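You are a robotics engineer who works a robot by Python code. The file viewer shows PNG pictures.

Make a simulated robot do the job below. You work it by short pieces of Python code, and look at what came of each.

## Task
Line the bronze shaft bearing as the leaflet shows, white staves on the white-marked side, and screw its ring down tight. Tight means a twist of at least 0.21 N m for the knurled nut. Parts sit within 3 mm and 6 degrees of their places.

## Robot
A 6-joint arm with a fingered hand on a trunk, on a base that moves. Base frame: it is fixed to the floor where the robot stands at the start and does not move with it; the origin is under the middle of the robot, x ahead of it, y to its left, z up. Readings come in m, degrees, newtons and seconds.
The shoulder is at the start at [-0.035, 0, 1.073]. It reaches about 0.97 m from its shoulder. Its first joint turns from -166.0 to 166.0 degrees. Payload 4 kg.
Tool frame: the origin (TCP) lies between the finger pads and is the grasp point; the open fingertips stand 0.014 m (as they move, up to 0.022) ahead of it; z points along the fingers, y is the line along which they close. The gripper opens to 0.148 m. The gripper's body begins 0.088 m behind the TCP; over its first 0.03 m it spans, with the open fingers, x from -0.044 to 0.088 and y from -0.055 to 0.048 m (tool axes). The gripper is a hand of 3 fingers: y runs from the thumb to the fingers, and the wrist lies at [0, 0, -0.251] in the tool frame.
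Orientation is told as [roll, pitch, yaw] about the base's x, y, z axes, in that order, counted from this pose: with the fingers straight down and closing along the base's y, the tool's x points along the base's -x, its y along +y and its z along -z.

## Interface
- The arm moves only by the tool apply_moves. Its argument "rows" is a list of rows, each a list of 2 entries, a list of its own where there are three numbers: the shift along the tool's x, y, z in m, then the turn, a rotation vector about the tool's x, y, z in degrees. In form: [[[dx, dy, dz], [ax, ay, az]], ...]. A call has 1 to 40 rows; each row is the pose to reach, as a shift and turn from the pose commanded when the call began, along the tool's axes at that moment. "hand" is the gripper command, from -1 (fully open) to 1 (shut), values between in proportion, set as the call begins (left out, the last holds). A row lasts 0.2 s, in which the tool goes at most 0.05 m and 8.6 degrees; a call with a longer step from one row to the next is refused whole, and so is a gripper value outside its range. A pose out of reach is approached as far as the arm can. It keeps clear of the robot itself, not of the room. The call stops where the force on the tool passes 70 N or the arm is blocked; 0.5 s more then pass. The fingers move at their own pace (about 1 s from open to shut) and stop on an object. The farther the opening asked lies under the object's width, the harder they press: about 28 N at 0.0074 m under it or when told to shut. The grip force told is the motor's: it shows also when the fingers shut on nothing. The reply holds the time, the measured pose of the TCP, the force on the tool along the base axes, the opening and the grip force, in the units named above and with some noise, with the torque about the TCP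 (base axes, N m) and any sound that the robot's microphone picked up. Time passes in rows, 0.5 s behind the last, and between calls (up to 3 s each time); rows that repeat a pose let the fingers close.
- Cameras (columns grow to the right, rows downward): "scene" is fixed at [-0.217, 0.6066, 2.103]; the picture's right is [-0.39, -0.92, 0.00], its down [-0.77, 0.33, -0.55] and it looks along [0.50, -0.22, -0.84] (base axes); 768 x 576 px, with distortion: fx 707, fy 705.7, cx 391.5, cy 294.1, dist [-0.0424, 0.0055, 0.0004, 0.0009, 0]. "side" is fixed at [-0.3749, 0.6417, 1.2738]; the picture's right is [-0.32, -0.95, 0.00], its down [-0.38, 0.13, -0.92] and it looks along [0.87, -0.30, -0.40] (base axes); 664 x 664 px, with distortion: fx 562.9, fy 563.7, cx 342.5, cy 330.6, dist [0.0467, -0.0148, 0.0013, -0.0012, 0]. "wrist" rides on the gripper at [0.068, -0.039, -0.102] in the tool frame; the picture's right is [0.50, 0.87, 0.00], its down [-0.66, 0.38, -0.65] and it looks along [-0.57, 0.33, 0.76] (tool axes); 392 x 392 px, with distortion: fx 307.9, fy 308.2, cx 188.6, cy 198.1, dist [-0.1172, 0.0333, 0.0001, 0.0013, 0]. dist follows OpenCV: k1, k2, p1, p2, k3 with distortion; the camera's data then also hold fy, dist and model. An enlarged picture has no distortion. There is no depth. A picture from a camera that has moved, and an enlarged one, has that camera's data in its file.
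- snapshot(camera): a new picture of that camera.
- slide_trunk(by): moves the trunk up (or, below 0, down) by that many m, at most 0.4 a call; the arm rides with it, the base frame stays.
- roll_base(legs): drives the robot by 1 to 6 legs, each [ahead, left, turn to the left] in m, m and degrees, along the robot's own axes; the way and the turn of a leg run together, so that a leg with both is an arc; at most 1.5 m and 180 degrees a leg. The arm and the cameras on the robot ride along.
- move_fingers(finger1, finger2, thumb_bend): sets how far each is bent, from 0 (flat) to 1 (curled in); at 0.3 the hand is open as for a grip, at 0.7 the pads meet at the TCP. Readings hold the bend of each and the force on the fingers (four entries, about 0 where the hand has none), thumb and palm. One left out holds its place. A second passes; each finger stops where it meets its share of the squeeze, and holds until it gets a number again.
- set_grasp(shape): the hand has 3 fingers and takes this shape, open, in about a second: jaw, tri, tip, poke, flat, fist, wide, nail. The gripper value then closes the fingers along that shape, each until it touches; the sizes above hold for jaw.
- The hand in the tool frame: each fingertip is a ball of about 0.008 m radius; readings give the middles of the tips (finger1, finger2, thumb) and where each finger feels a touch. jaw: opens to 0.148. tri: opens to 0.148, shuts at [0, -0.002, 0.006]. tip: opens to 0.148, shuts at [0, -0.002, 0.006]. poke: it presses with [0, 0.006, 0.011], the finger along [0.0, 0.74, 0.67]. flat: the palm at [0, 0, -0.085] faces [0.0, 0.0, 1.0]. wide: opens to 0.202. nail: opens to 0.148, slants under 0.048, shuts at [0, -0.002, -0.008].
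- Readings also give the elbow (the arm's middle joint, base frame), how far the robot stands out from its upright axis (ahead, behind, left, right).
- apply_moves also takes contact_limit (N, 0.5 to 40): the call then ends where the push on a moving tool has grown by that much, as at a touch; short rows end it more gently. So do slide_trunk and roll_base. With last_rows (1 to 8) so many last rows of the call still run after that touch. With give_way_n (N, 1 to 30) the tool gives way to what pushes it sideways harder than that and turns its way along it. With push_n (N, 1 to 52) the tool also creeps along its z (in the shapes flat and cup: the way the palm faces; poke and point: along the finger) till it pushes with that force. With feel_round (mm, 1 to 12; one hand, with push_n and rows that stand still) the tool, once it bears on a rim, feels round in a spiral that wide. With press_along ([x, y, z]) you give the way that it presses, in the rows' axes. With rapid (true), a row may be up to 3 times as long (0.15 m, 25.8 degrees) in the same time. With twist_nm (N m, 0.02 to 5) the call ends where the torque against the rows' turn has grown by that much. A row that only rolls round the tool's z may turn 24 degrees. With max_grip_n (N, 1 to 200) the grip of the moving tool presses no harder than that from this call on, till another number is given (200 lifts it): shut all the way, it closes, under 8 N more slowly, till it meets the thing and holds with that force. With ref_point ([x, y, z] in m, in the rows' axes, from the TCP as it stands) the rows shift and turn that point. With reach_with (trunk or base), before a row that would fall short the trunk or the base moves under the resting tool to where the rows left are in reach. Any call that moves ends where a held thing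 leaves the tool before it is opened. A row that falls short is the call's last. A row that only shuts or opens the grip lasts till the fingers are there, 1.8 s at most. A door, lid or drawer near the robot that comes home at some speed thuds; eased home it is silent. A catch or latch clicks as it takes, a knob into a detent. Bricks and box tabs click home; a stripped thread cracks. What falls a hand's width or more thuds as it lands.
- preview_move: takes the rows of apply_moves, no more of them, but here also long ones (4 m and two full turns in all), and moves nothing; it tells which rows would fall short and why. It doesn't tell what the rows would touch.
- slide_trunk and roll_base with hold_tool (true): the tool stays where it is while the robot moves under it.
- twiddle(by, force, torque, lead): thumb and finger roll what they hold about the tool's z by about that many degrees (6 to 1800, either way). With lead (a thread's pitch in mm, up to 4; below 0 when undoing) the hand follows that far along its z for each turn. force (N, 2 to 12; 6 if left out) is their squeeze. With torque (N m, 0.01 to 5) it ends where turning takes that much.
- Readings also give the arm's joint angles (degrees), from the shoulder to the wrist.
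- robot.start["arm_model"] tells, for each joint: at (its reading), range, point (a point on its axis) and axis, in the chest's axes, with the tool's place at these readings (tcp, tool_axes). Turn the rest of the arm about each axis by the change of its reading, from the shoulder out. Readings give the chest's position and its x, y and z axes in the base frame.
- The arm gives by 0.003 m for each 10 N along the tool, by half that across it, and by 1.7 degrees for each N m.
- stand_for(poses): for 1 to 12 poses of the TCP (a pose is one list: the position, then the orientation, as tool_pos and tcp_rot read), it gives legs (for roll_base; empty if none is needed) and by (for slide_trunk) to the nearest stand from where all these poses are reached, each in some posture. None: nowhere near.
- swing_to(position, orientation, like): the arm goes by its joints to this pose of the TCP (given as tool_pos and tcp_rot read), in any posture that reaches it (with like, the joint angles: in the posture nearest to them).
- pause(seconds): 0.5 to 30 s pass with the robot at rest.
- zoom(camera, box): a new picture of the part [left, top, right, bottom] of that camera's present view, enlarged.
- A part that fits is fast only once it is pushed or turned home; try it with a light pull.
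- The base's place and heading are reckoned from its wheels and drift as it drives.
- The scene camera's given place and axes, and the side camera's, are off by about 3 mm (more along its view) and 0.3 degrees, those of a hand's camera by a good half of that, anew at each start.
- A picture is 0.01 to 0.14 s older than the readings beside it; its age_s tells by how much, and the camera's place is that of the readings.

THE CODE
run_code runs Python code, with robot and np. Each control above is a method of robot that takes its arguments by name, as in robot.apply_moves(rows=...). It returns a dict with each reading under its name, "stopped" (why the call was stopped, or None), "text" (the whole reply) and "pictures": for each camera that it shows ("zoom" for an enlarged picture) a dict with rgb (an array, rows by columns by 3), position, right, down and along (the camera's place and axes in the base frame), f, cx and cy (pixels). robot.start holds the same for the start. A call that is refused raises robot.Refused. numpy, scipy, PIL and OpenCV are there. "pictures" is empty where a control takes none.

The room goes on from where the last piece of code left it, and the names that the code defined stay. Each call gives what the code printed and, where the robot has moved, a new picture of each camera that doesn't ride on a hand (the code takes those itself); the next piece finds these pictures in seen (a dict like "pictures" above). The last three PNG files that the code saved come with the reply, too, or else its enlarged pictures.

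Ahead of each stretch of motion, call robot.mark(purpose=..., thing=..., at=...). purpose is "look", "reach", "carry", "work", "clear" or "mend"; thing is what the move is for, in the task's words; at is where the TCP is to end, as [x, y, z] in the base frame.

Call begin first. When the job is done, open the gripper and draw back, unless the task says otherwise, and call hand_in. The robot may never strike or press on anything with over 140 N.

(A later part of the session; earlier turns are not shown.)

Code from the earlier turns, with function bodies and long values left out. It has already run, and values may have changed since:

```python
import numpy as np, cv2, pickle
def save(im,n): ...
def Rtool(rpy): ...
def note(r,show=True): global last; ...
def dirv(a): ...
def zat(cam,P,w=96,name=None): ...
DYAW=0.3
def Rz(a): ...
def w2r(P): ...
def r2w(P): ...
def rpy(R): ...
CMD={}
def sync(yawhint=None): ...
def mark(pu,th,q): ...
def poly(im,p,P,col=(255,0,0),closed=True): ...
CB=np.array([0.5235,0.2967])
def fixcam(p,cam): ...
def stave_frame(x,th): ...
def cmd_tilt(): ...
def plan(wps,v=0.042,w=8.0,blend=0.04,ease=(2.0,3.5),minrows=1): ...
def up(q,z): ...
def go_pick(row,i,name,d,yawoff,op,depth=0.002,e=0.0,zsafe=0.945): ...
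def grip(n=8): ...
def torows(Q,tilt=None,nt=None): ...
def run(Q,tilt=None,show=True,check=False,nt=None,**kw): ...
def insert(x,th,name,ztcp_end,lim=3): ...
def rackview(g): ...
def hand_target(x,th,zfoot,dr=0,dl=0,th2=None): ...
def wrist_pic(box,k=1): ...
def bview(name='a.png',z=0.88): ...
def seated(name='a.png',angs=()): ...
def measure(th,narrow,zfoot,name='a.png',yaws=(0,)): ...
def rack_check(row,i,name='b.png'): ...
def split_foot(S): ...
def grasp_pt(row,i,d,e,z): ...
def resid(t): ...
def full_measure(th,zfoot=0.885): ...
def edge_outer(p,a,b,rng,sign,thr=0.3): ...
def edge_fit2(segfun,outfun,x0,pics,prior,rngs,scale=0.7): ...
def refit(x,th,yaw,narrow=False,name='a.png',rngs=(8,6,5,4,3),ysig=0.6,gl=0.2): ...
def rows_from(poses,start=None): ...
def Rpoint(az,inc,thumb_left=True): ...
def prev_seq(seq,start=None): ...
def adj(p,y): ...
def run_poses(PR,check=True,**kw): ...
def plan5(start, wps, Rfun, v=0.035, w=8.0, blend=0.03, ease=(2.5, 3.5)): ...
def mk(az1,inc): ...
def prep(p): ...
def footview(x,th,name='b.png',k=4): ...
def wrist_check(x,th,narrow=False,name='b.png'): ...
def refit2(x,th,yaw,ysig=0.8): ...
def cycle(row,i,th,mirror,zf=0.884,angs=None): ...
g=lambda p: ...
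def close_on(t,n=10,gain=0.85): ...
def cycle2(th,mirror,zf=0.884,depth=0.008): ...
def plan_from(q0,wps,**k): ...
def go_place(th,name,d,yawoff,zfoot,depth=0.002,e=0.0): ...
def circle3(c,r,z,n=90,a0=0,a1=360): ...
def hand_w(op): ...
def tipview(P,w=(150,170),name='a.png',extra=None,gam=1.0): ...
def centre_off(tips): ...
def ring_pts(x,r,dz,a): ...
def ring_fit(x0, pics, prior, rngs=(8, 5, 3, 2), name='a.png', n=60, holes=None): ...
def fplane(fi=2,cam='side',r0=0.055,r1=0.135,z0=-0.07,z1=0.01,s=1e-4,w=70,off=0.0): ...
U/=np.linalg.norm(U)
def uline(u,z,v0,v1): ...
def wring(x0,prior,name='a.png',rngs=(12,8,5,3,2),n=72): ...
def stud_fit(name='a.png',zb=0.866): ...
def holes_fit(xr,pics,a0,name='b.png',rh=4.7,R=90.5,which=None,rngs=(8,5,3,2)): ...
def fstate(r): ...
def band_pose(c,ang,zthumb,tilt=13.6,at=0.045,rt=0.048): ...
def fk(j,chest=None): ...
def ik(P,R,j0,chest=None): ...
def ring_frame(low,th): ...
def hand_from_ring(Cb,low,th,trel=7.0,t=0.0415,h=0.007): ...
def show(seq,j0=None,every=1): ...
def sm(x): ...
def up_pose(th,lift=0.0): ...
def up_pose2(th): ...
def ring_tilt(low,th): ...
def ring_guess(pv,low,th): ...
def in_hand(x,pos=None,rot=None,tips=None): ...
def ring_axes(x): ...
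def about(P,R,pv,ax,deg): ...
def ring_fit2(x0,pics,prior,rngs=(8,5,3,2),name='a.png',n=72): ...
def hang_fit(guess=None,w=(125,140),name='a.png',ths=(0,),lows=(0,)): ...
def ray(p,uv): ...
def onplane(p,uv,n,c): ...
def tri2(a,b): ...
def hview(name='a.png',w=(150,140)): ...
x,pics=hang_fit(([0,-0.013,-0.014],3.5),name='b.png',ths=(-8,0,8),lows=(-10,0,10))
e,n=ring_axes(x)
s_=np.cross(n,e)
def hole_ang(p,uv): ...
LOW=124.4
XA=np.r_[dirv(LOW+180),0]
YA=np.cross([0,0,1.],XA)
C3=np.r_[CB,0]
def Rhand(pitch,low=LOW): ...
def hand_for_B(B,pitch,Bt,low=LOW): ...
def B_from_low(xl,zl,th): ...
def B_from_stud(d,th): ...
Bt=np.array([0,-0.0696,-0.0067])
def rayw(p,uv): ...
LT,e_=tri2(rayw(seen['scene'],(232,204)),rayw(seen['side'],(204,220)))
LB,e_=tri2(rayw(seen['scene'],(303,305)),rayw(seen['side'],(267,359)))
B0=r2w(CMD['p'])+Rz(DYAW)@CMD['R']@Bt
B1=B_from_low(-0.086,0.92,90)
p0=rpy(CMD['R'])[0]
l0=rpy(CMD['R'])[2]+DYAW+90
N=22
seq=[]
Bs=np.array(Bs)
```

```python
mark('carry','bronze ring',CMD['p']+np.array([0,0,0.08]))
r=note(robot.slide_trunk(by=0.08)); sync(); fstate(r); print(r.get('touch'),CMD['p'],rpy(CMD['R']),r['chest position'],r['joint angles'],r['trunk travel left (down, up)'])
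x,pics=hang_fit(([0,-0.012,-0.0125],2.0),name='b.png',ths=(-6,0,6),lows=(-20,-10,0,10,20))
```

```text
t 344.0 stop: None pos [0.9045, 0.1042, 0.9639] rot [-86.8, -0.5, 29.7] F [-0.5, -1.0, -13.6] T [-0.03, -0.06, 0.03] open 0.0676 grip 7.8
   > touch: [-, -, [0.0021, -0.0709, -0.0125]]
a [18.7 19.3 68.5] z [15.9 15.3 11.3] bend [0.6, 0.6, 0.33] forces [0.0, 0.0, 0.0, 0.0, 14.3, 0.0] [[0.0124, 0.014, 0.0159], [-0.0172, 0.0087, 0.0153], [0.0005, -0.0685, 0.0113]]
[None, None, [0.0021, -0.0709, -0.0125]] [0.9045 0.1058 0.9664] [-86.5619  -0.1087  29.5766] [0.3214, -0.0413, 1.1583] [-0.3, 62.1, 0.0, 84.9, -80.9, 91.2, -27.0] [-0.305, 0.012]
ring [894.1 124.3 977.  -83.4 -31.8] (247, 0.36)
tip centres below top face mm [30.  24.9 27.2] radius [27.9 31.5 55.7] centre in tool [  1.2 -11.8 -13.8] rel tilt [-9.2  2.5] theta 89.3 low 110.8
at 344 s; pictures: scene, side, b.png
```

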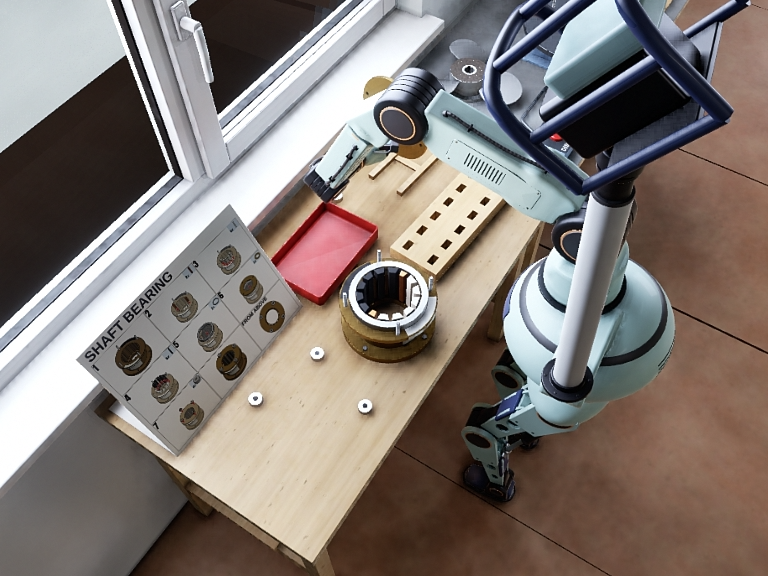

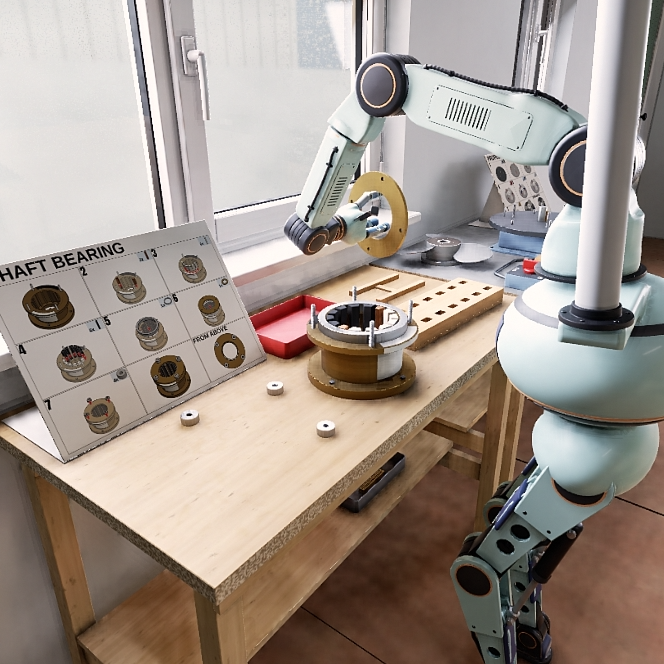

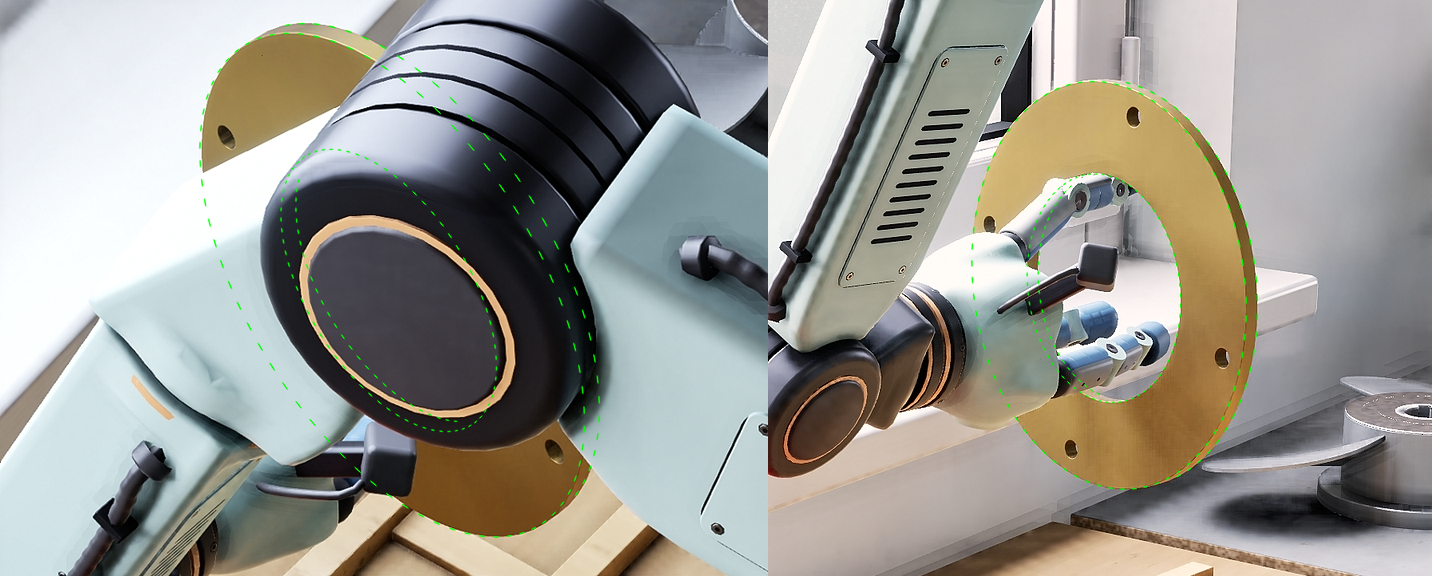

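```python
Bt=np.array([0.0005,-0.070,-0.0075])
B0=r2w(CMD['p'])+Rz(DYAW)@CMD['R']@Bt; B1=B_from_low(-0.080,0.917,90); p0=rpy(CMD['R'])[0]; l0=rpy(CMD['R'])[2]+DYAW+90
N=21; seq=[]; Bs=[]
for i in range(1,N+1):
    s=i/N; sz=sm(s/0.45); sx=sm(s)
    B=B0+(B1-B0)*np.array([sx,sx,0])+np.array([0,0,(B1[2]+0.009*(1-sm((s-0.7)/0.3))-B0[2])*sz])-np.r_[U,0]*0.025*np.sin(np.pi*sx)
    seq.append(hand_for_B(B,p0+(-81-p0)*sm(s),Bt,l0+(133.5-l0)*sm(s))); Bs.append(B)
show(seq,every=5); t=prev_seq(seq); print(t)
Bs=np.array(Bs); print(np.round(np.c_[Bs[:,:2],Bs[:,2]-0.161,(Bs-C3)@XA,(Bs-C3)@YA],3)[::3])
if 'every row' in t:
    mark('carry','bronze ring',seq[-1][0])
    r=run_poses(seq+[seq[-1]]*2); fstate(r); print(r.get('touch'),r['joint angles'])
    x,pics=hang_fit(([0.001,-0.012,-0.008],8.0),name='b.png',ths=(-6,0,6),lows=(-20,-10,0,10))
```

```text
0 [0.901 0.107 0.968] j [ -1.  61.  85. -80.  91. -28.] err 0.0 wrist [0.777 0.324 0.983] u 0.824 elb [0.62 0.2  1.27]
5 [0.808 0.148 1.001] j [-11.  52. 100. -73.  93. -21.] err 0.0 wrist [0.675 0.359 1.021] u 0.760 elb [0.57 0.23 1.32]
10 [0.657 0.227 1.016] j [-32.  48. 107. -58.  97. -16.] err 0.0 wrist [0.507 0.427 1.044] u 0.660 elb [0.47 0.27 1.35]
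15 [0.532 0.316 1.015] j [-49.  52.  97. -47. 104. -17.] err 0.0 wrist [0.368 0.503 1.051] u 0.588 elb [0.38 0.31 1.34]
20 [0.48  0.358 1.007] j [-55.  56.  87. -44. 109. -19.] err 0.0 wrist [0.311 0.539 1.046] u 0.561 elb [0.34 0.32 1.31]
every row is in reach
[[ 0.896  0.119  0.878  0.357  0.207]
 [ 0.854  0.137  0.895  0.318  0.182]
 [ 0.775  0.171  0.918  0.246  0.137]
 [ 0.683  0.217  0.926  0.156  0.087]
 [ 0.598  0.271  0.926  0.063  0.047]
 [ 0.53   0.322  0.925 -0.017  0.019]
 [ 0.487  0.355  0.919 -0.069  0.003]]
t 349.8 stop: None pos [0.483, 0.3582, 1.004] rot [-81.2, -0.3, 43.0] F [-0.3, -1.5, -15.4] T [0.0, -0.04, 0.03] open 0.0676 grip 7.3
   > mean force: [-0.12, 0.33, -15.35]
   > touch: [-, -, [0.0012, -0.0714, -0.0165]]
   > joints allow a turn about the tool's z of: [190.0, -150.0]
a [18.7 19.3 68.5] z [15.9 15.3 11.3] bend [0.6, 0.6, 0.33] forces [0.0, 0.1, 0.0, 0.0, 15.1, 0.0] [[0.0124, 0.014, 0.0159], [-0.0172, 0.0087, 0.0153], [0.0005, -0.0685, 0.0113]]
[None, None, [0.0012, -0.0714, -0.0165]] [-54.6, 56.5, 0.0, 87.4, -43.4, 108.6, -18.6]
ring [ 472.9  369.6 1020.   -71.4  -48.9] (241, 0.32)
tip centres below top face mm [24.2 19.5 25.4] radius [31.4 33.4 52.3] centre in tool [  1.5 -14.2  -9.6] rel tilt [-8.9  5.3] theta 86.6 low 124.4
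at 350 s; pictures: scene, side, b.png
```

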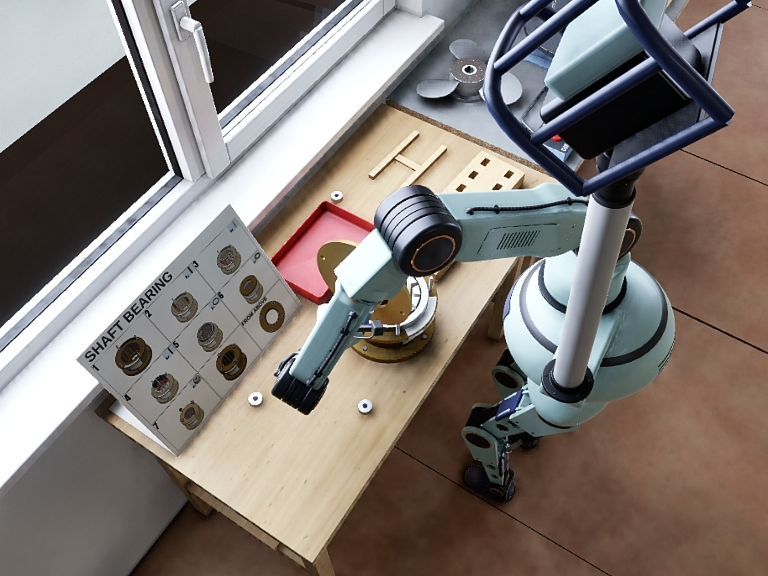

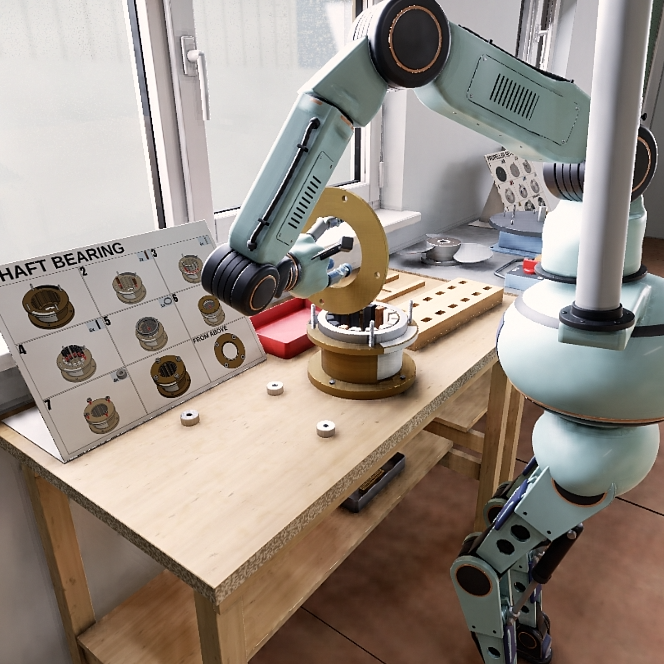

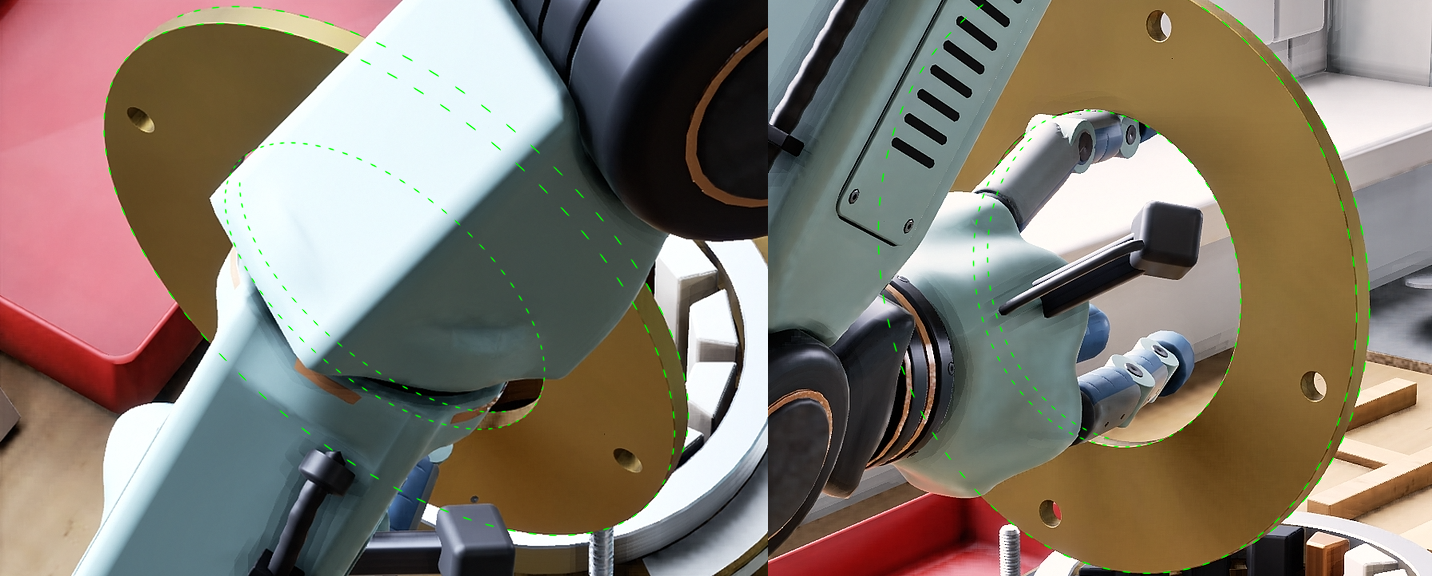

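```python
def ring_report(x):
    global Bt_m
    e,n=ring_axes(x); C=x[:3]/1e3; Cb=C-0.0078*n; L=Cb-0.1032*e; B=Cb+0.0578*e
    f=lambda P:np.round([(P-C3)@XA*1e3,(P-C3)@YA*1e3,P[2]*1e3],1)
    Bt_m=(Rz(DYAW)@CMD['R']).T@(B-r2w(CMD['p'])); s=np.cross(n,e); out=[]
    for sx_ in (-1,1):
        for sy_ in (-1,1):
            S=C3+0.064*(sx_*XA+sy_*YA)+np.array([0,0,0.907]); q=S-Cb
            out.append((round(float(q@e*1e3),1),round(float(q@s*1e3),1),'gap',round(float(-q@n*1e3-3.9*np.hypot(n[0],n[1])),1)))
    print('bottom centre',f(Cb),'low pt',f(L),'B',f(B),'Bt',np.round(Bt_m*1e3,1)); print('studs in ring frame',out)
ring_report(x)
Bt=Bt_m.copy(); B0=r2w(CMD['p'])+Rz(DYAW)@CMD['R']@Bt; pit=rpy(CMD['R'])[0]
B1=B_from_low(-0.076,0.8793+0.003,86.6); seq=[]
for i in range(1,8):
    s=i/7; B=B0+(B1-B0)*np.array([sm(s/0.7),sm(s/0.7),1-(1-s)**1.6]); seq.append(hand_for_B(B,pit,Bt,133.5))
for dz,th in ((0.001,86.6),(-0.001,86.6),(-0.003,86),(-0.004,84),(-0.004,82),(-0.004,80)):
    seq.append(hand_for_B(B_from_low(-0.076,0.8793+dz,th),pit,Bt,133.5))
mark('carry','bronze ring',seq[-1][0])
r=run_poses(seq+[seq[-1]]*2); fstate(r); print(r.get('touch'))
x,pics=hang_fit(([0.001,-0.017,-0.016],-1.0),name='b.png',ths=(-4,0,4),lows=(-18,-9,0)); ring_report(x)
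```

```text
bottom centre [ -81.    -0.6 1019.6] low pt [-87.2  -0.6 916.5] B [ -77.5   -0.6 1077.3] Bt [  1.5 -69.6  -5.1]
studs in ring frame [(-111.3, -63.4, 'gap', 19.8), (-111.3, 64.6, 'gap', 19.8), (-103.7, -63.4, 'gap', 147.6), (-103.7, 64.6, 'gap', 147.6)]
t 352.9 stop: None pos [0.4972, 0.335, 0.963] rot [-80.9, -0.1, 43.0] F [0.1, -0.6, -8.9] T [-0.01, 0.03, 0.02] open 0.0729 grip 4.5
   > mean force: [-1.07, -0.14, -9.36]
   > touch: [-, -, [-0.002, -0.0759, -0.0087]]
   > joints allow a turn about the tool's z of: [180.0, -150.0]
a [18.7 19.3 73.2] z [15.9 15.3 10.1] bend [0.6, 0.6, 0.32] forces [0.0, 0.0, 0.0, 0.1, 9.1, 0.0] [[0.0124, 0.014, 0.0159], [-0.0172, 0.0087, 0.0153], [0.0004, -0.0732, 0.0101]]
[None, None, [-0.002, -0.0759, -0.0087]]
ring [484.8 351.7 982.8 -65.3 -46. ] (229, 0.39)
tip centres below top face mm [33.6 28.7 24.5] radius [31.5 32.8 56.7] centre in tool [ -0.3 -17.  -15.6] rel tilt [-8.  -1.1] theta 79.9 low 125.2
bottom centre [-59.5  -0.8 981.4] low pt [-77.7  -1.  879.8] B [ -49.4   -0.6 1038.3] Bt [  1.9 -73.8  -7.1]
studs in ring frame [(-74.2, -63.2, 'gap', 4.0), (-73.9, 64.8, 'gap', 5.7), (-51.7, -64.9, 'gap', 130.0), (-51.4, 63.1, 'gap', 131.7)]
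at 353 s; pictures: scene, side, b.png
```

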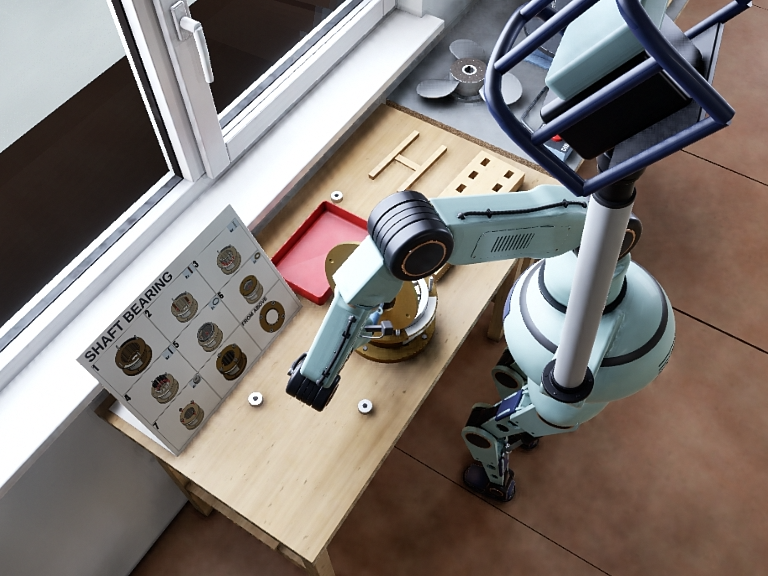

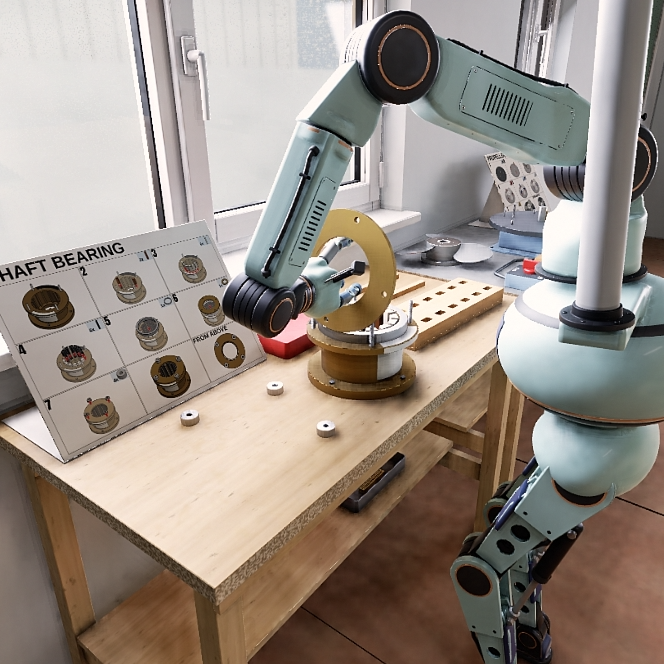

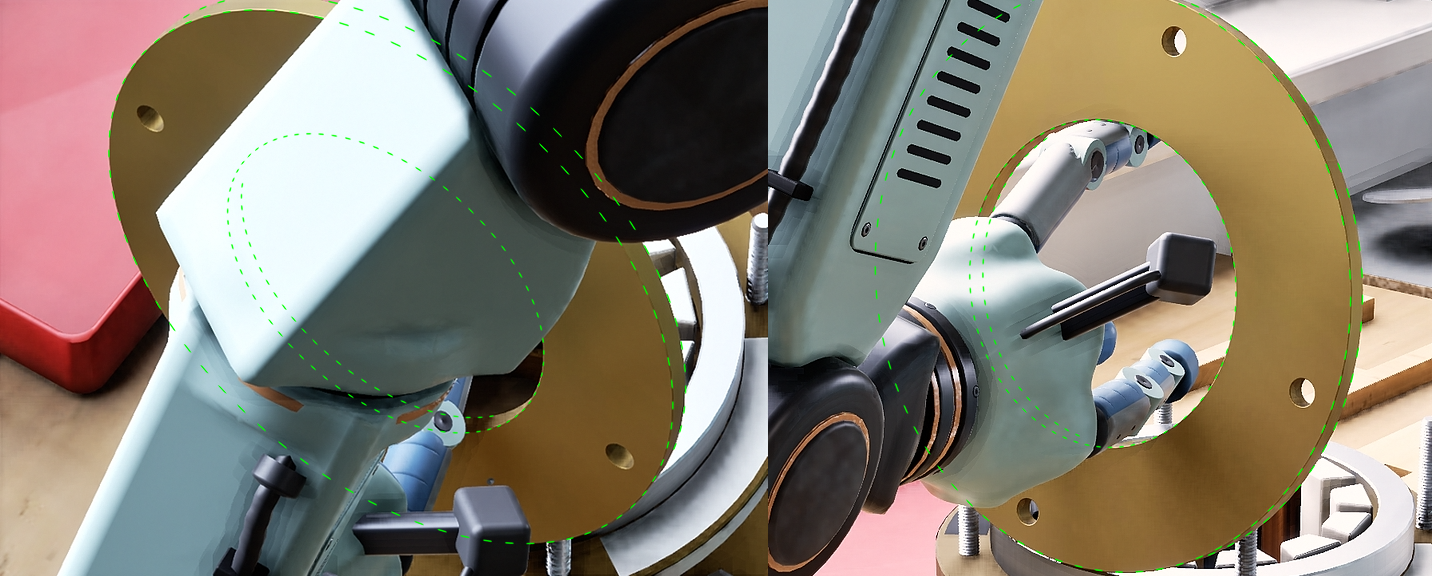

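```python
def finger_clear(tau,Bt):
    # ring in the tool frame, touching the thumb at Bt, its low side swung toward the palm by tau
    e=np.array([0,-np.cos(np.radians(tau)),np.sin(np.radians(tau))]); n=np.array([0,-np.sin(np.radians(tau)),-np.cos(np.radians(tau))]); s=np.array([1.,0,0])
    Cb=np.array([0,Bt[1],Bt[2]])*1e3-57.8*e; A=np.radians(np.arange(0,360,1.)); E=np.vstack([Cb+57.8*(np.outer(np.cos(A),e)+np.outer(np.sin(A),s))+h*n for h in (0,7.8)])
    best=(99,)
    for (r0,z0),(r1,z1),rad in (((37,-88),(33,-40),10.5),((33,-40),(26.7,-11.5),9.3),((26.7,-11.5),(19,15.5),8.2)):
        for t in np.linspace(0,1,25):
            c=np.array([(r0+(r1-r0)*t)*0.866,(r0+(r1-r0)*t)*0.5,z0+(z1-z0)*t]); dd=np.linalg.norm(E-c,axis=1).min()-rad
            if dd<best[0]: best=(round(dd,1),round(c[2]))
    return best
for rho in (0.071,0.074,0.077): print(rho,[(t,finger_clear(t,[0,-rho,-0.007])) for t in (0,10,15,18,21,25,30)])
def B_st(d,th):
    e,n=ring_frame(LOW,th); return C3+XA*(-0.0679)+np.array([0,0,0.9065])+(0.0578+d)*e
TH=[78,75,72,69,66,63,60,57,54,51,48,45,43,42]; seq=[]
for th in TH:
    by=np.interp(th,[42,50,62,68,72,80],[-0.0722,-0.0715,-0.0705,-0.0715,-0.0738,-0.0738]); bt=np.array([0.0015,by,-0.0068])
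    B=B_from_low(-0.0777,0.8798,th) if th>70.5 else B_st(np.interp(th,[45,60,70],[0.066,0.074,0.0745]),th)
    pit=-np.interp(th,[42,54,66,80],[58,69,77,81]); az=np.interp(th,[48,80],[LOW,133.5])
    seq.append(hand_for_B(B,pit,bt,az))
show(seq,every=2); t=prev_seq(seq); print(t)
```

```text
0.071 [(0, (np.float64(12.1), -20)), (10, (np.float64(5.9), -40)), (15, (np.float64(1.8), -42)), (18, (np.float64(-0.1), -48)), (21, (np.float64(-2.3), -52)), (25, (np.float64(-5.6), -60)), (30, (np.float64(-9.7), -68))]
0.074 [(0, (np.float64(9.9), -19)), (10, (np.float64(3.7), -40)), (15, (np.float64(-0.6), -42)), (18, (np.float64(-2.6), -48)), (21, (np.float64(-4.8), -52)), (25, (np.float64(-8.1), -60)), (30, (np.float64(-9.1), -60))]
0.077 [(0, (np.float64(7.6), -17)), (10, (np.float64(1.6), -40)), (15, (np.float64(-3.1), -42)), (18, (np.float64(-5.1), -48)), (21, (np.float64(-7.3), -52)), (25, (np.float64(-9.8), -60)), (30, (np.float64(-9.0), -60))]
0 [0.5   0.331 0.963] j [-52.  59.  92. -44. 102. -15.] err 0.0 wrist [0.332 0.513 1.005] u 0.564 elb [0.35 0.33 1.3 ]
2 [0.507 0.319 0.959] j [-51.  58.  94. -43. 100. -14.] err 0.0 wrist [0.346 0.505 1.008] u 0.571 elb [0.36 0.32 1.3 ]
4 [0.514 0.309 0.956] j [-49.  57.  96. -42.  98. -13.] err 0.0 wrist [0.36  0.498 1.012] u 0.579 elb [0.37 0.32 1.31]
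6 [0.519 0.303 0.951] j [-48.  55.  97. -41.  94. -13.] err 0.0 wrist [0.373 0.493 1.024] u 0.586 elb [0.38 0.31 1.32]
8 [0.521 0.299 0.941] j [-47.  53.  99. -40.  90. -13.] err 0.0 wrist [0.385 0.489 1.031] u 0.594 elb [0.39 0.31 1.33]
10 [0.523 0.298 0.932] j [-45.  51. 100. -38.  85. -13.] err 0.0 wrist [0.397 0.484 1.044] u 0.601 elb [0.4  0.3  1.34]
12 [0.523 0.297 0.925] j [-45.  49. 102. -37.  80. -14.] err 0.0 wrist [0.403 0.475 1.055] u 0.601 elb [0.4  0.3  1.35]
13 [0.524 0.297 0.924] j [-45.  49. 103. -37.  79. -14.] err 0.0 wrist [0.404 0.473 1.057] u 0.601 elb [0.4  0.29 1.35]
every row is in reach
at 353 s; pictures: scene, side
```

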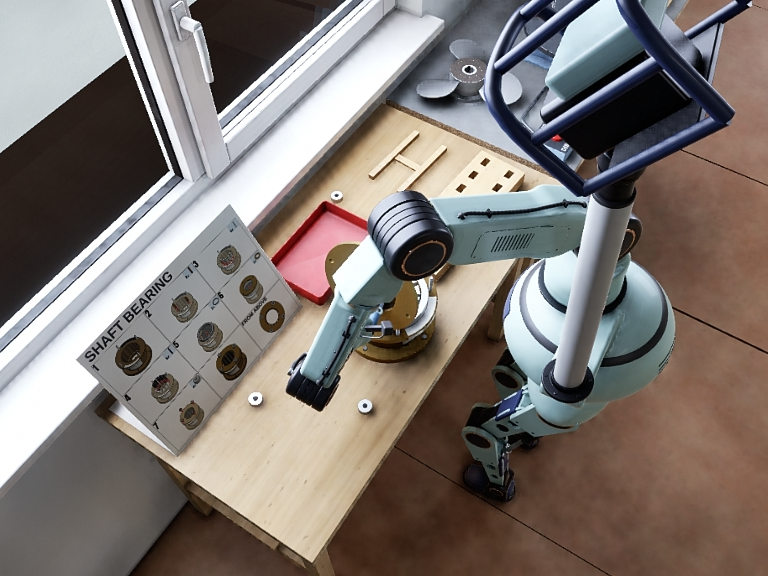

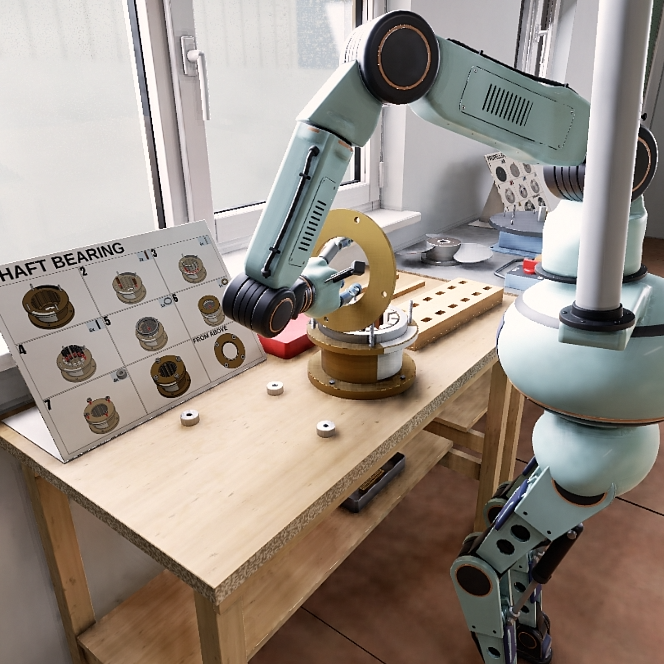

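```python
mark('carry','bronze ring',seq[-1][0])
r=run_poses(seq+[seq[-1]]*2); fstate(r); print(r.get('touch'))
x,pics=hang_fit(([0.001,-0.015,-0.030],-16.0),name='b.png',ths=(-4,0,4),lows=(-4,0,4)); ring_report(x)
```

```text
t 356.2 stop: None pos [0.5231, 0.2974, 0.9222] rot [-57.7, -0.2, 34.1] F [-3.6, 2.8, -4.2] T [0.11, 0.07, 0.14] open 0.0689 grip 9.0
   > mean force: [-3.26, 3.34, -3.98]
   > touch: [-, [-0.0372, 0.0244, -0.0439], [-0.0008, -0.0716, -0.0087]]
   > joints allow a turn about the tool's z of: [180.0, -150.0]
a [18.7 16.6 68.7] z [15.9 14.1 11.5] bend [0.6, 0.62, 0.33] forces [0.1, 3.5, 0.1, 0.1, 14.1, 0.0] [[0.0124, 0.014, 0.0159], [-0.0152, 0.0066, 0.0141], [-0.0005, -0.0687, 0.0115]]
[None, [-0.0372, 0.0244, -0.0439], [-0.0008, -0.0716, -0.0087]]
ring [511.1 318.1 955.  -34.3 -23.4] (258, 0.23)
tip centres below top face mm [53.8 49.9 26.6] radius [22.8 18.9 59.5] centre in tool [ -0.8 -18.9 -30.5] rel tilt [ -0.2 -16.1] theta 41.6 low 124.3
bottom centre [-19.5   1.9 949.2] low pt [-96.7   2.  880.7] B [ 23.7   1.8 987.5] Bt [ -0.3 -70.5  -6.1]
studs in ring frame [(-61.2, -65.9, 'gap', -0.5), (-61.3, 62.1, 'gap', -0.6), (34.6, -65.8, 'gap', 84.4), (34.4, 62.2, 'gap', 84.3)]
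at 356 s; pictures: scene, side, b.png
```

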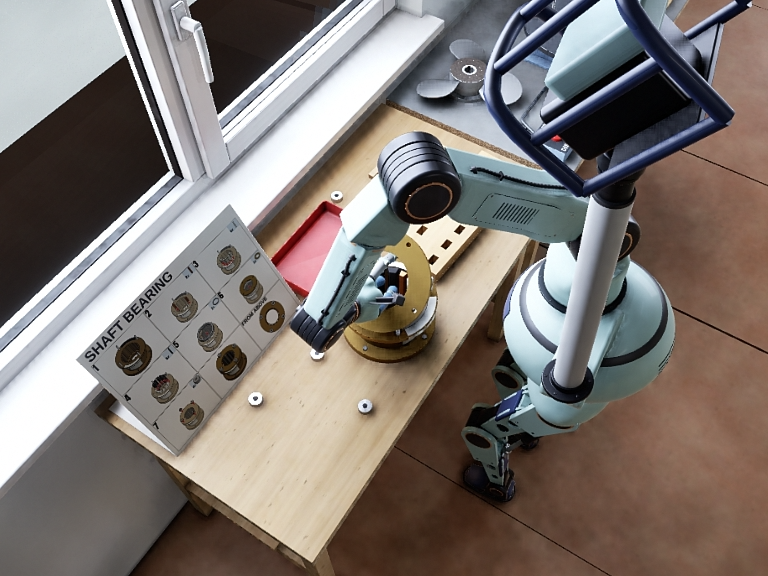

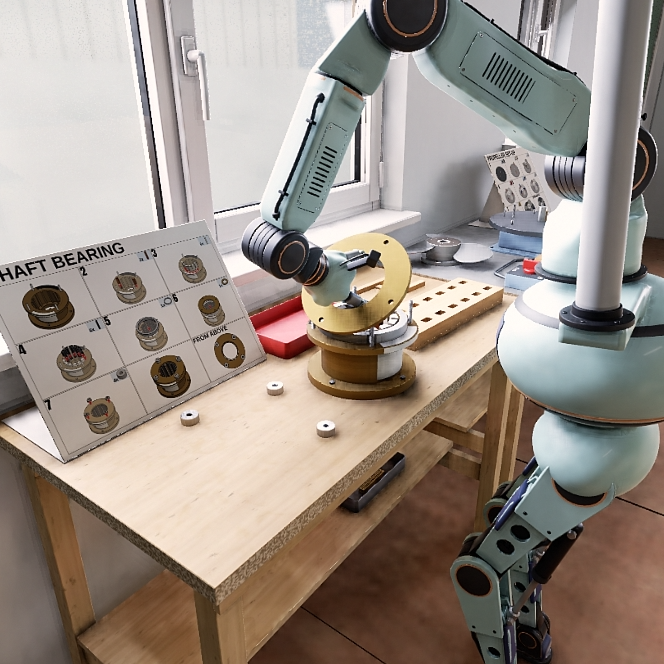

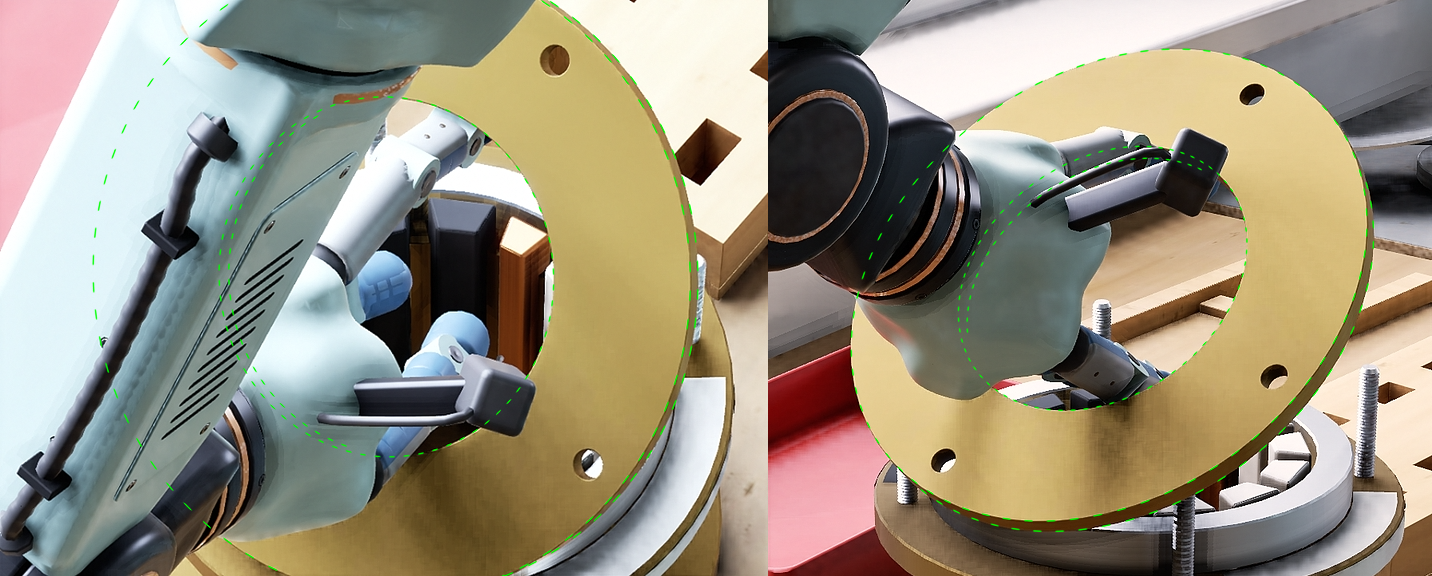

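```python
PV=C3+XA*(-0.0672)+np.array([0,0,0.9068]); axw=np.r_[dirv(LOW-90),0]
P0=r2w(CMD['p']); R0_=Rz(DYAW)@CMD['R']; seq=[]; N=15
for i in range(1,N+1):
    s=i/N; u=sm(0.12+0.88*s); u=(u-sm(0.12))/(1-sm(0.12)); P,R=about(P0,R0_,PV,axw,41.6*u)
    P=P+(-YA*0.0012+XA*0.0015)*u
    seq.append((w2r(P),Rz(-DYAW)@R))
print(np.round(seq[-1][0],4),rpy(seq[-1][1]),prev_seq(seq))
assert abs(rpy(seq[-1][1])[0]+16.4)<1.5
mark('carry','bronze ring',seq[-1][0])
r=run_poses(seq+[seq[-1]]*2,check=False); fstate(r); print(r.get('touch'))
x,pics=hang_fit(([0.001,-0.018,-0.030],-16.0),name='b.png',ths=(0.5,3),lows=(0,)); ring_report(x)
```

```text
[0.5218 0.2977 0.8805] [-16.4   0.   34.1] every row is in reach
t 359.7 stop: None pos [0.5227, 0.2982, 0.8806] rot [-15.9, 0.1, 34.0] F [-0.5, 2.9, 0.1] T [0.29, 0.18, -0.07] open 0.0668 grip 10.4
   > mean force: [-0.02, 2.49, 0.07]
   > touch: [[0.033, 0.0249, -0.0426], [-0.0353, 0.0227, -0.0411], [0.0005, -0.0743, -0.0055]]
   > joints allow a turn about the tool's z of: [200.0, -140.0]
a [14.8 15.6 69.4] z [13.6 13.8  9.7] bend [0.63, 0.61, 0.32] forces [6.7, 5.4, 0.0, 0.1, 10.2, 0.0] [[0.0087, 0.012, 0.0136], [-0.0144, 0.0061, 0.0138], [0.0002, -0.0694, 0.0097]]
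[[0.033, 0.0249, -0.0426], [-0.0353, 0.0227, -0.0411], [0.0005, -0.0743, -0.0055]]
ring [527.  295.6 914.8   0.    0. ] (326, 0.18)
tip centres below top face mm [50.  48.6 24. ] radius [22.7 19.9 56.7] centre in tool [ -1.  -21.5 -28.9] rel tilt [  0.1 -15.9] theta 0.0 low -22.1
bottom centre [  2.9   2.3 907. ] low pt [ 88.9  59.3 906.9] B [-45.3 -29.6 907. ] Bt [ 29.9  26.6 -34.9]
studs in ring frame [(92.4, 18.4, 'gap', 0.0), (21.7, -88.4, 'gap', -0.0), (-14.3, 89.0, 'gap', -0.0), (-85.0, -17.7, 'gap', -0.1)]
at 360 s; pictures: scene, side, b.png
```

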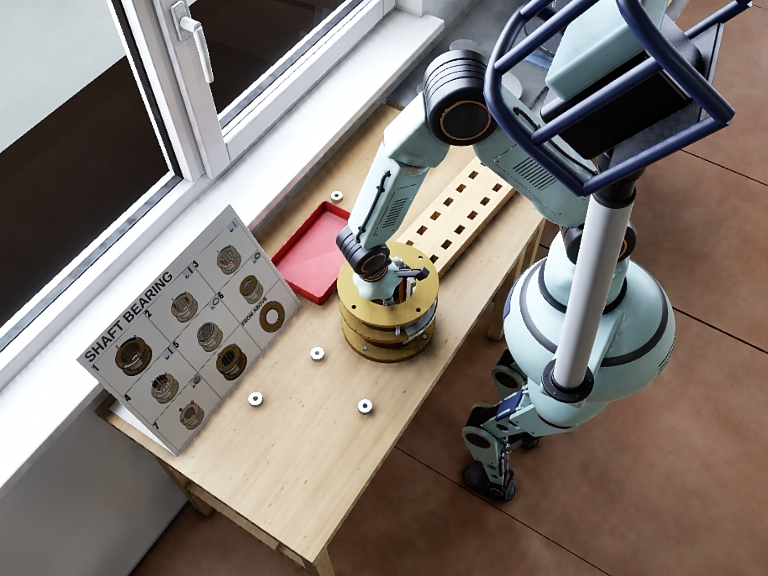

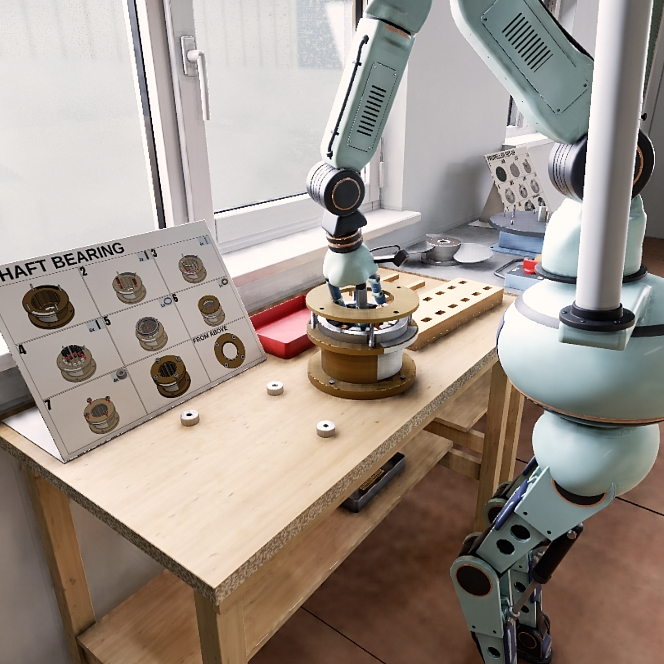

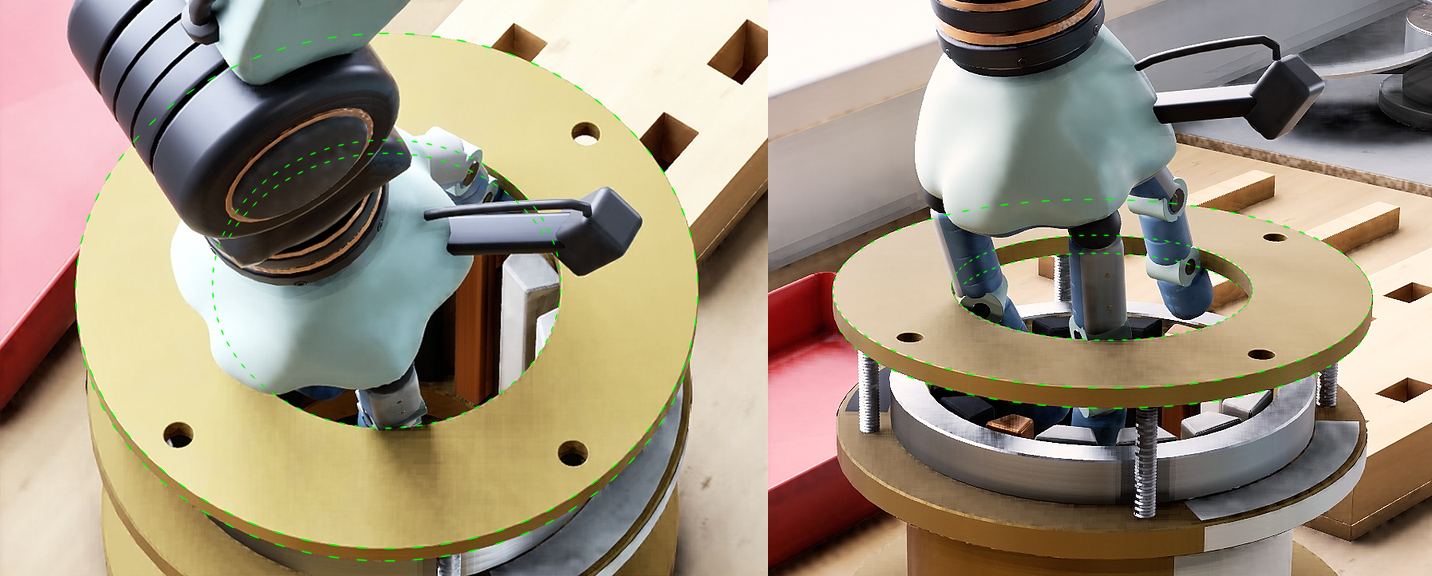

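```python
def level_ring(x0=None,name='a.png'):
    x0=np.array([527,295.6,914.8,0,0,103.2,57.85,7.8]) if x0 is None else np.array(x0,float)
    pics=[fixcam(zat(cam,x0[:3]/1e3,w_),cam) for cam,w_ in zip(('scene','side'),(125,140))]
    x,inf=ring_fit2(x0,pics,[3,3,2,2,2,.05,.05,.05],rngs=(14,10,6,4,3,2),name=name); print('ring',np.round(x[:5],2),inf); return x,pics
def hole_az(p,uv,z=0.9148):
    o,d=rayw(p,uv); X=o+d*(z-o[2])/d[2]-x[:3]/1e3; return round(np.degrees(np.arctan2(X[1],X[0])),1),round(np.linalg.norm(X[:2])*1e3,1)
print([hole_az(pics[0],uv) for uv in ((585,133),(572,452),(178,434))],[hole_az(pics[1],(u-768,v+44)) for u,v in ((1275,237),(1261,354),(909,337))])
a0=hole_az(pics[0],(585,133))[0]
y=holes_fit(x,pics,a0,name='b.png',which=[[0,3,2],[0,3,2]])
im=[]
for p in pics:
    q=p['rgb'].copy()
    for rr,zz in ((0.082,0.8793),(0.082,0.861),(0.069,0.8793)): poly(q,p,np.array([[0.5229+rr*np.cos(a),0.2966+rr*np.sin(a),zz] for a in np.radians(np.arange(0,360,5))]),(255,0,0))
    im.append(q if q.shape[0]==576 else q[44:620])
save(np.hstack(im),'c.png')
```

```text
[(np.float64(-71.3), np.float64(90.6)), (np.float64(-161.3), np.float64(90.2)), (np.float64(108.6), np.float64(90.4))] [(np.float64(-71.4), np.float64(90.5)), (np.float64(-161.3), np.float64(90.5)), (np.float64(108.4), np.float64(90.8))]
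holes ang,R,r,dx,dy [-71.36  90.58   4.91  -0.01  -0.  ] (70, 0.13)
at 360 s; pictures: b.png, c.png
```

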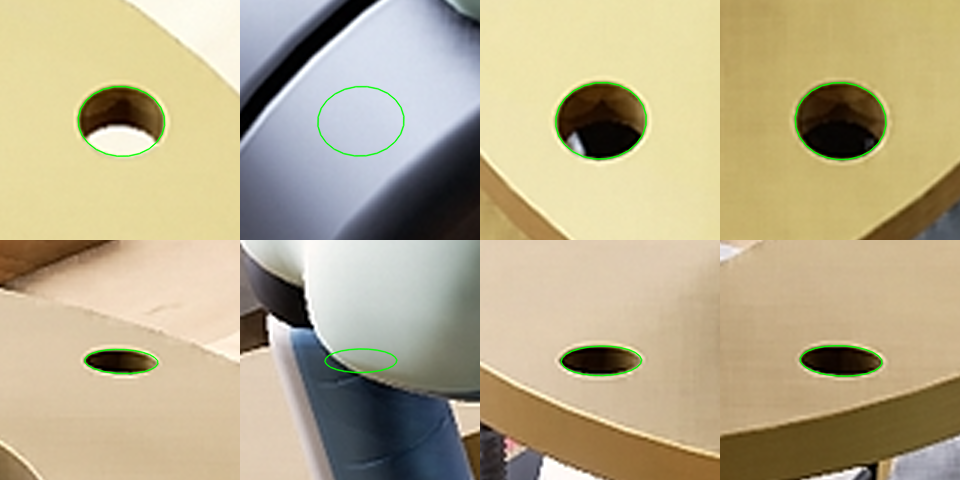

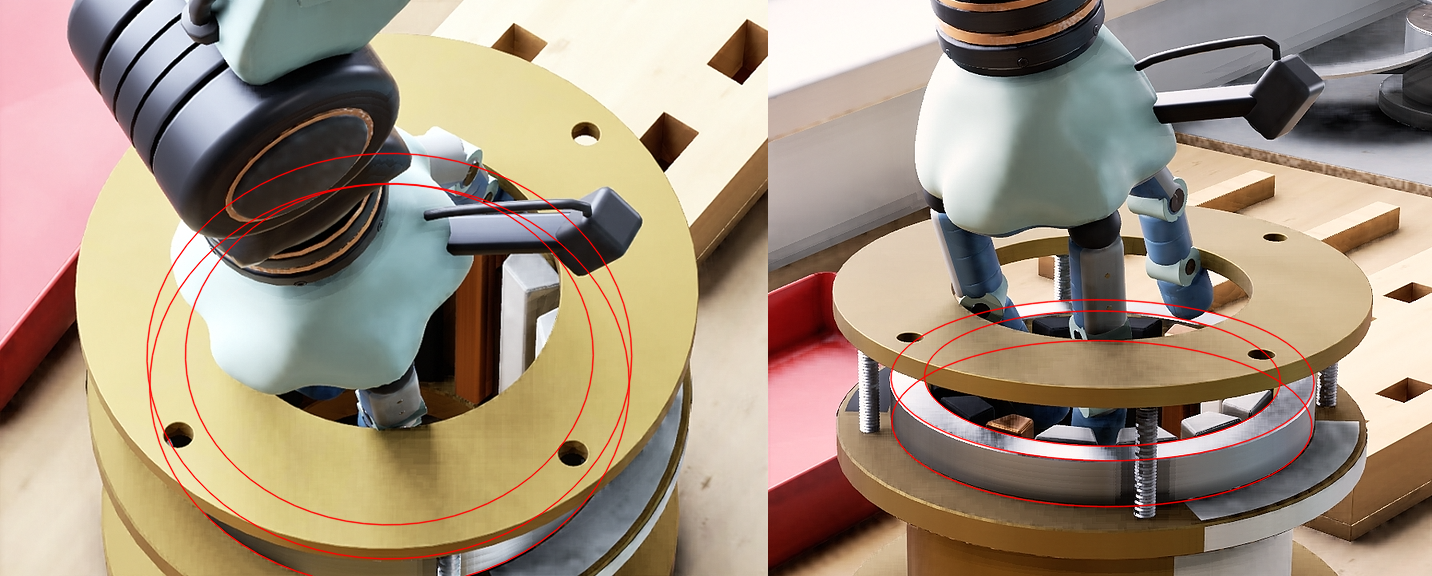

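```python
XR=x.copy(); tgt=np.r_[XR[:2]/1e3,0.8675]
mark('reach','bronze ring',w2r(tgt))
r=note(robot.move_fingers(thumb_bend=0.66)); fstate(r)
P0=r2w(CMD['p']); p0=rpy(CMD['R'])[0]; seq=[]
for i in range(1,7):
    s=sm(i/6); seq.append((w2r(P0+(tgt-P0)*s),Rtool([p0*(1-s),0,34.1])))
r=run_poses(seq+[seq[-1]]); fstate(r); CMD['yaw']=34.1
x,pics=level_ring(XR,'b.png'); in_hand(x)
```

```text
t 360.6 stop: None pos [0.5231, 0.2972, 0.8801] rot [-16.0, 0.4, 34.2] F [3.0, 1.3, -0.1] T [0.19, 0.25, -0.03] open 0.0631 grip 4.5
   > mean force: [1.79, 1.85, 0.27]
   > touch: [[0.0327, 0.0245, -0.0407], [-0.0365, 0.0243, -0.0409], [0.002, -0.0729, -0.0049]]
a [14.8 18.  65.6] z [13.6 13.5  7.3] bend [0.63, 0.61, 0.43] forces [3.9, 1.6, 0.0, 0.1, 3.9, 0.0] [[0.0087, 0.012, 0.0136], [-0.0163, 0.0076, 0.0135], [0.0001, -0.0656, 0.0073]]
t 361.8 stop: stopped in row 4: the held thing left the tool; the commanded pose is now the measured one pos [0.5238, 0.2955, 0.8759] rot [-11.0, 0.4, 34.4] F [3.3, -1.1, 1.4] T [0.02, 0.18, 0.02] open 0.0639 grip 2.4
   > touch: [[0.0342, 0.0248, -0.0439], [-0.036, 0.0229, -0.0432], -]
   > joints allow a turn about the tool's z of: [200.0, -140.0]
   > stopped in row 4: the held thing left the tool; the commanded pose is now the measured one
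a [14.5 17.3 65.9] z [12.4 15.2 -1.1] bend [0.63, 0.6, 0.44] forces [4.3, 0.3, 0.0, 0.0, 0.1, 0.0] [[0.0095, 0.0109, 0.0124], [-0.0154, 0.0079, 0.0152], [0.0002, -0.0659, -0.0011]]
ring [530.09 289.91 914.78   0.01   0.03] (320, 0.2)
tip centres below top face mm [52.6 54.9 24.7] radius [26.7 25.6 48.2] centre in tool [ -0.5 -23.3 -34.6] rel tilt [  0.4 -11. ] theta 0.0 low -17.2
at 362 s; pictures: scene, side, b.png
```

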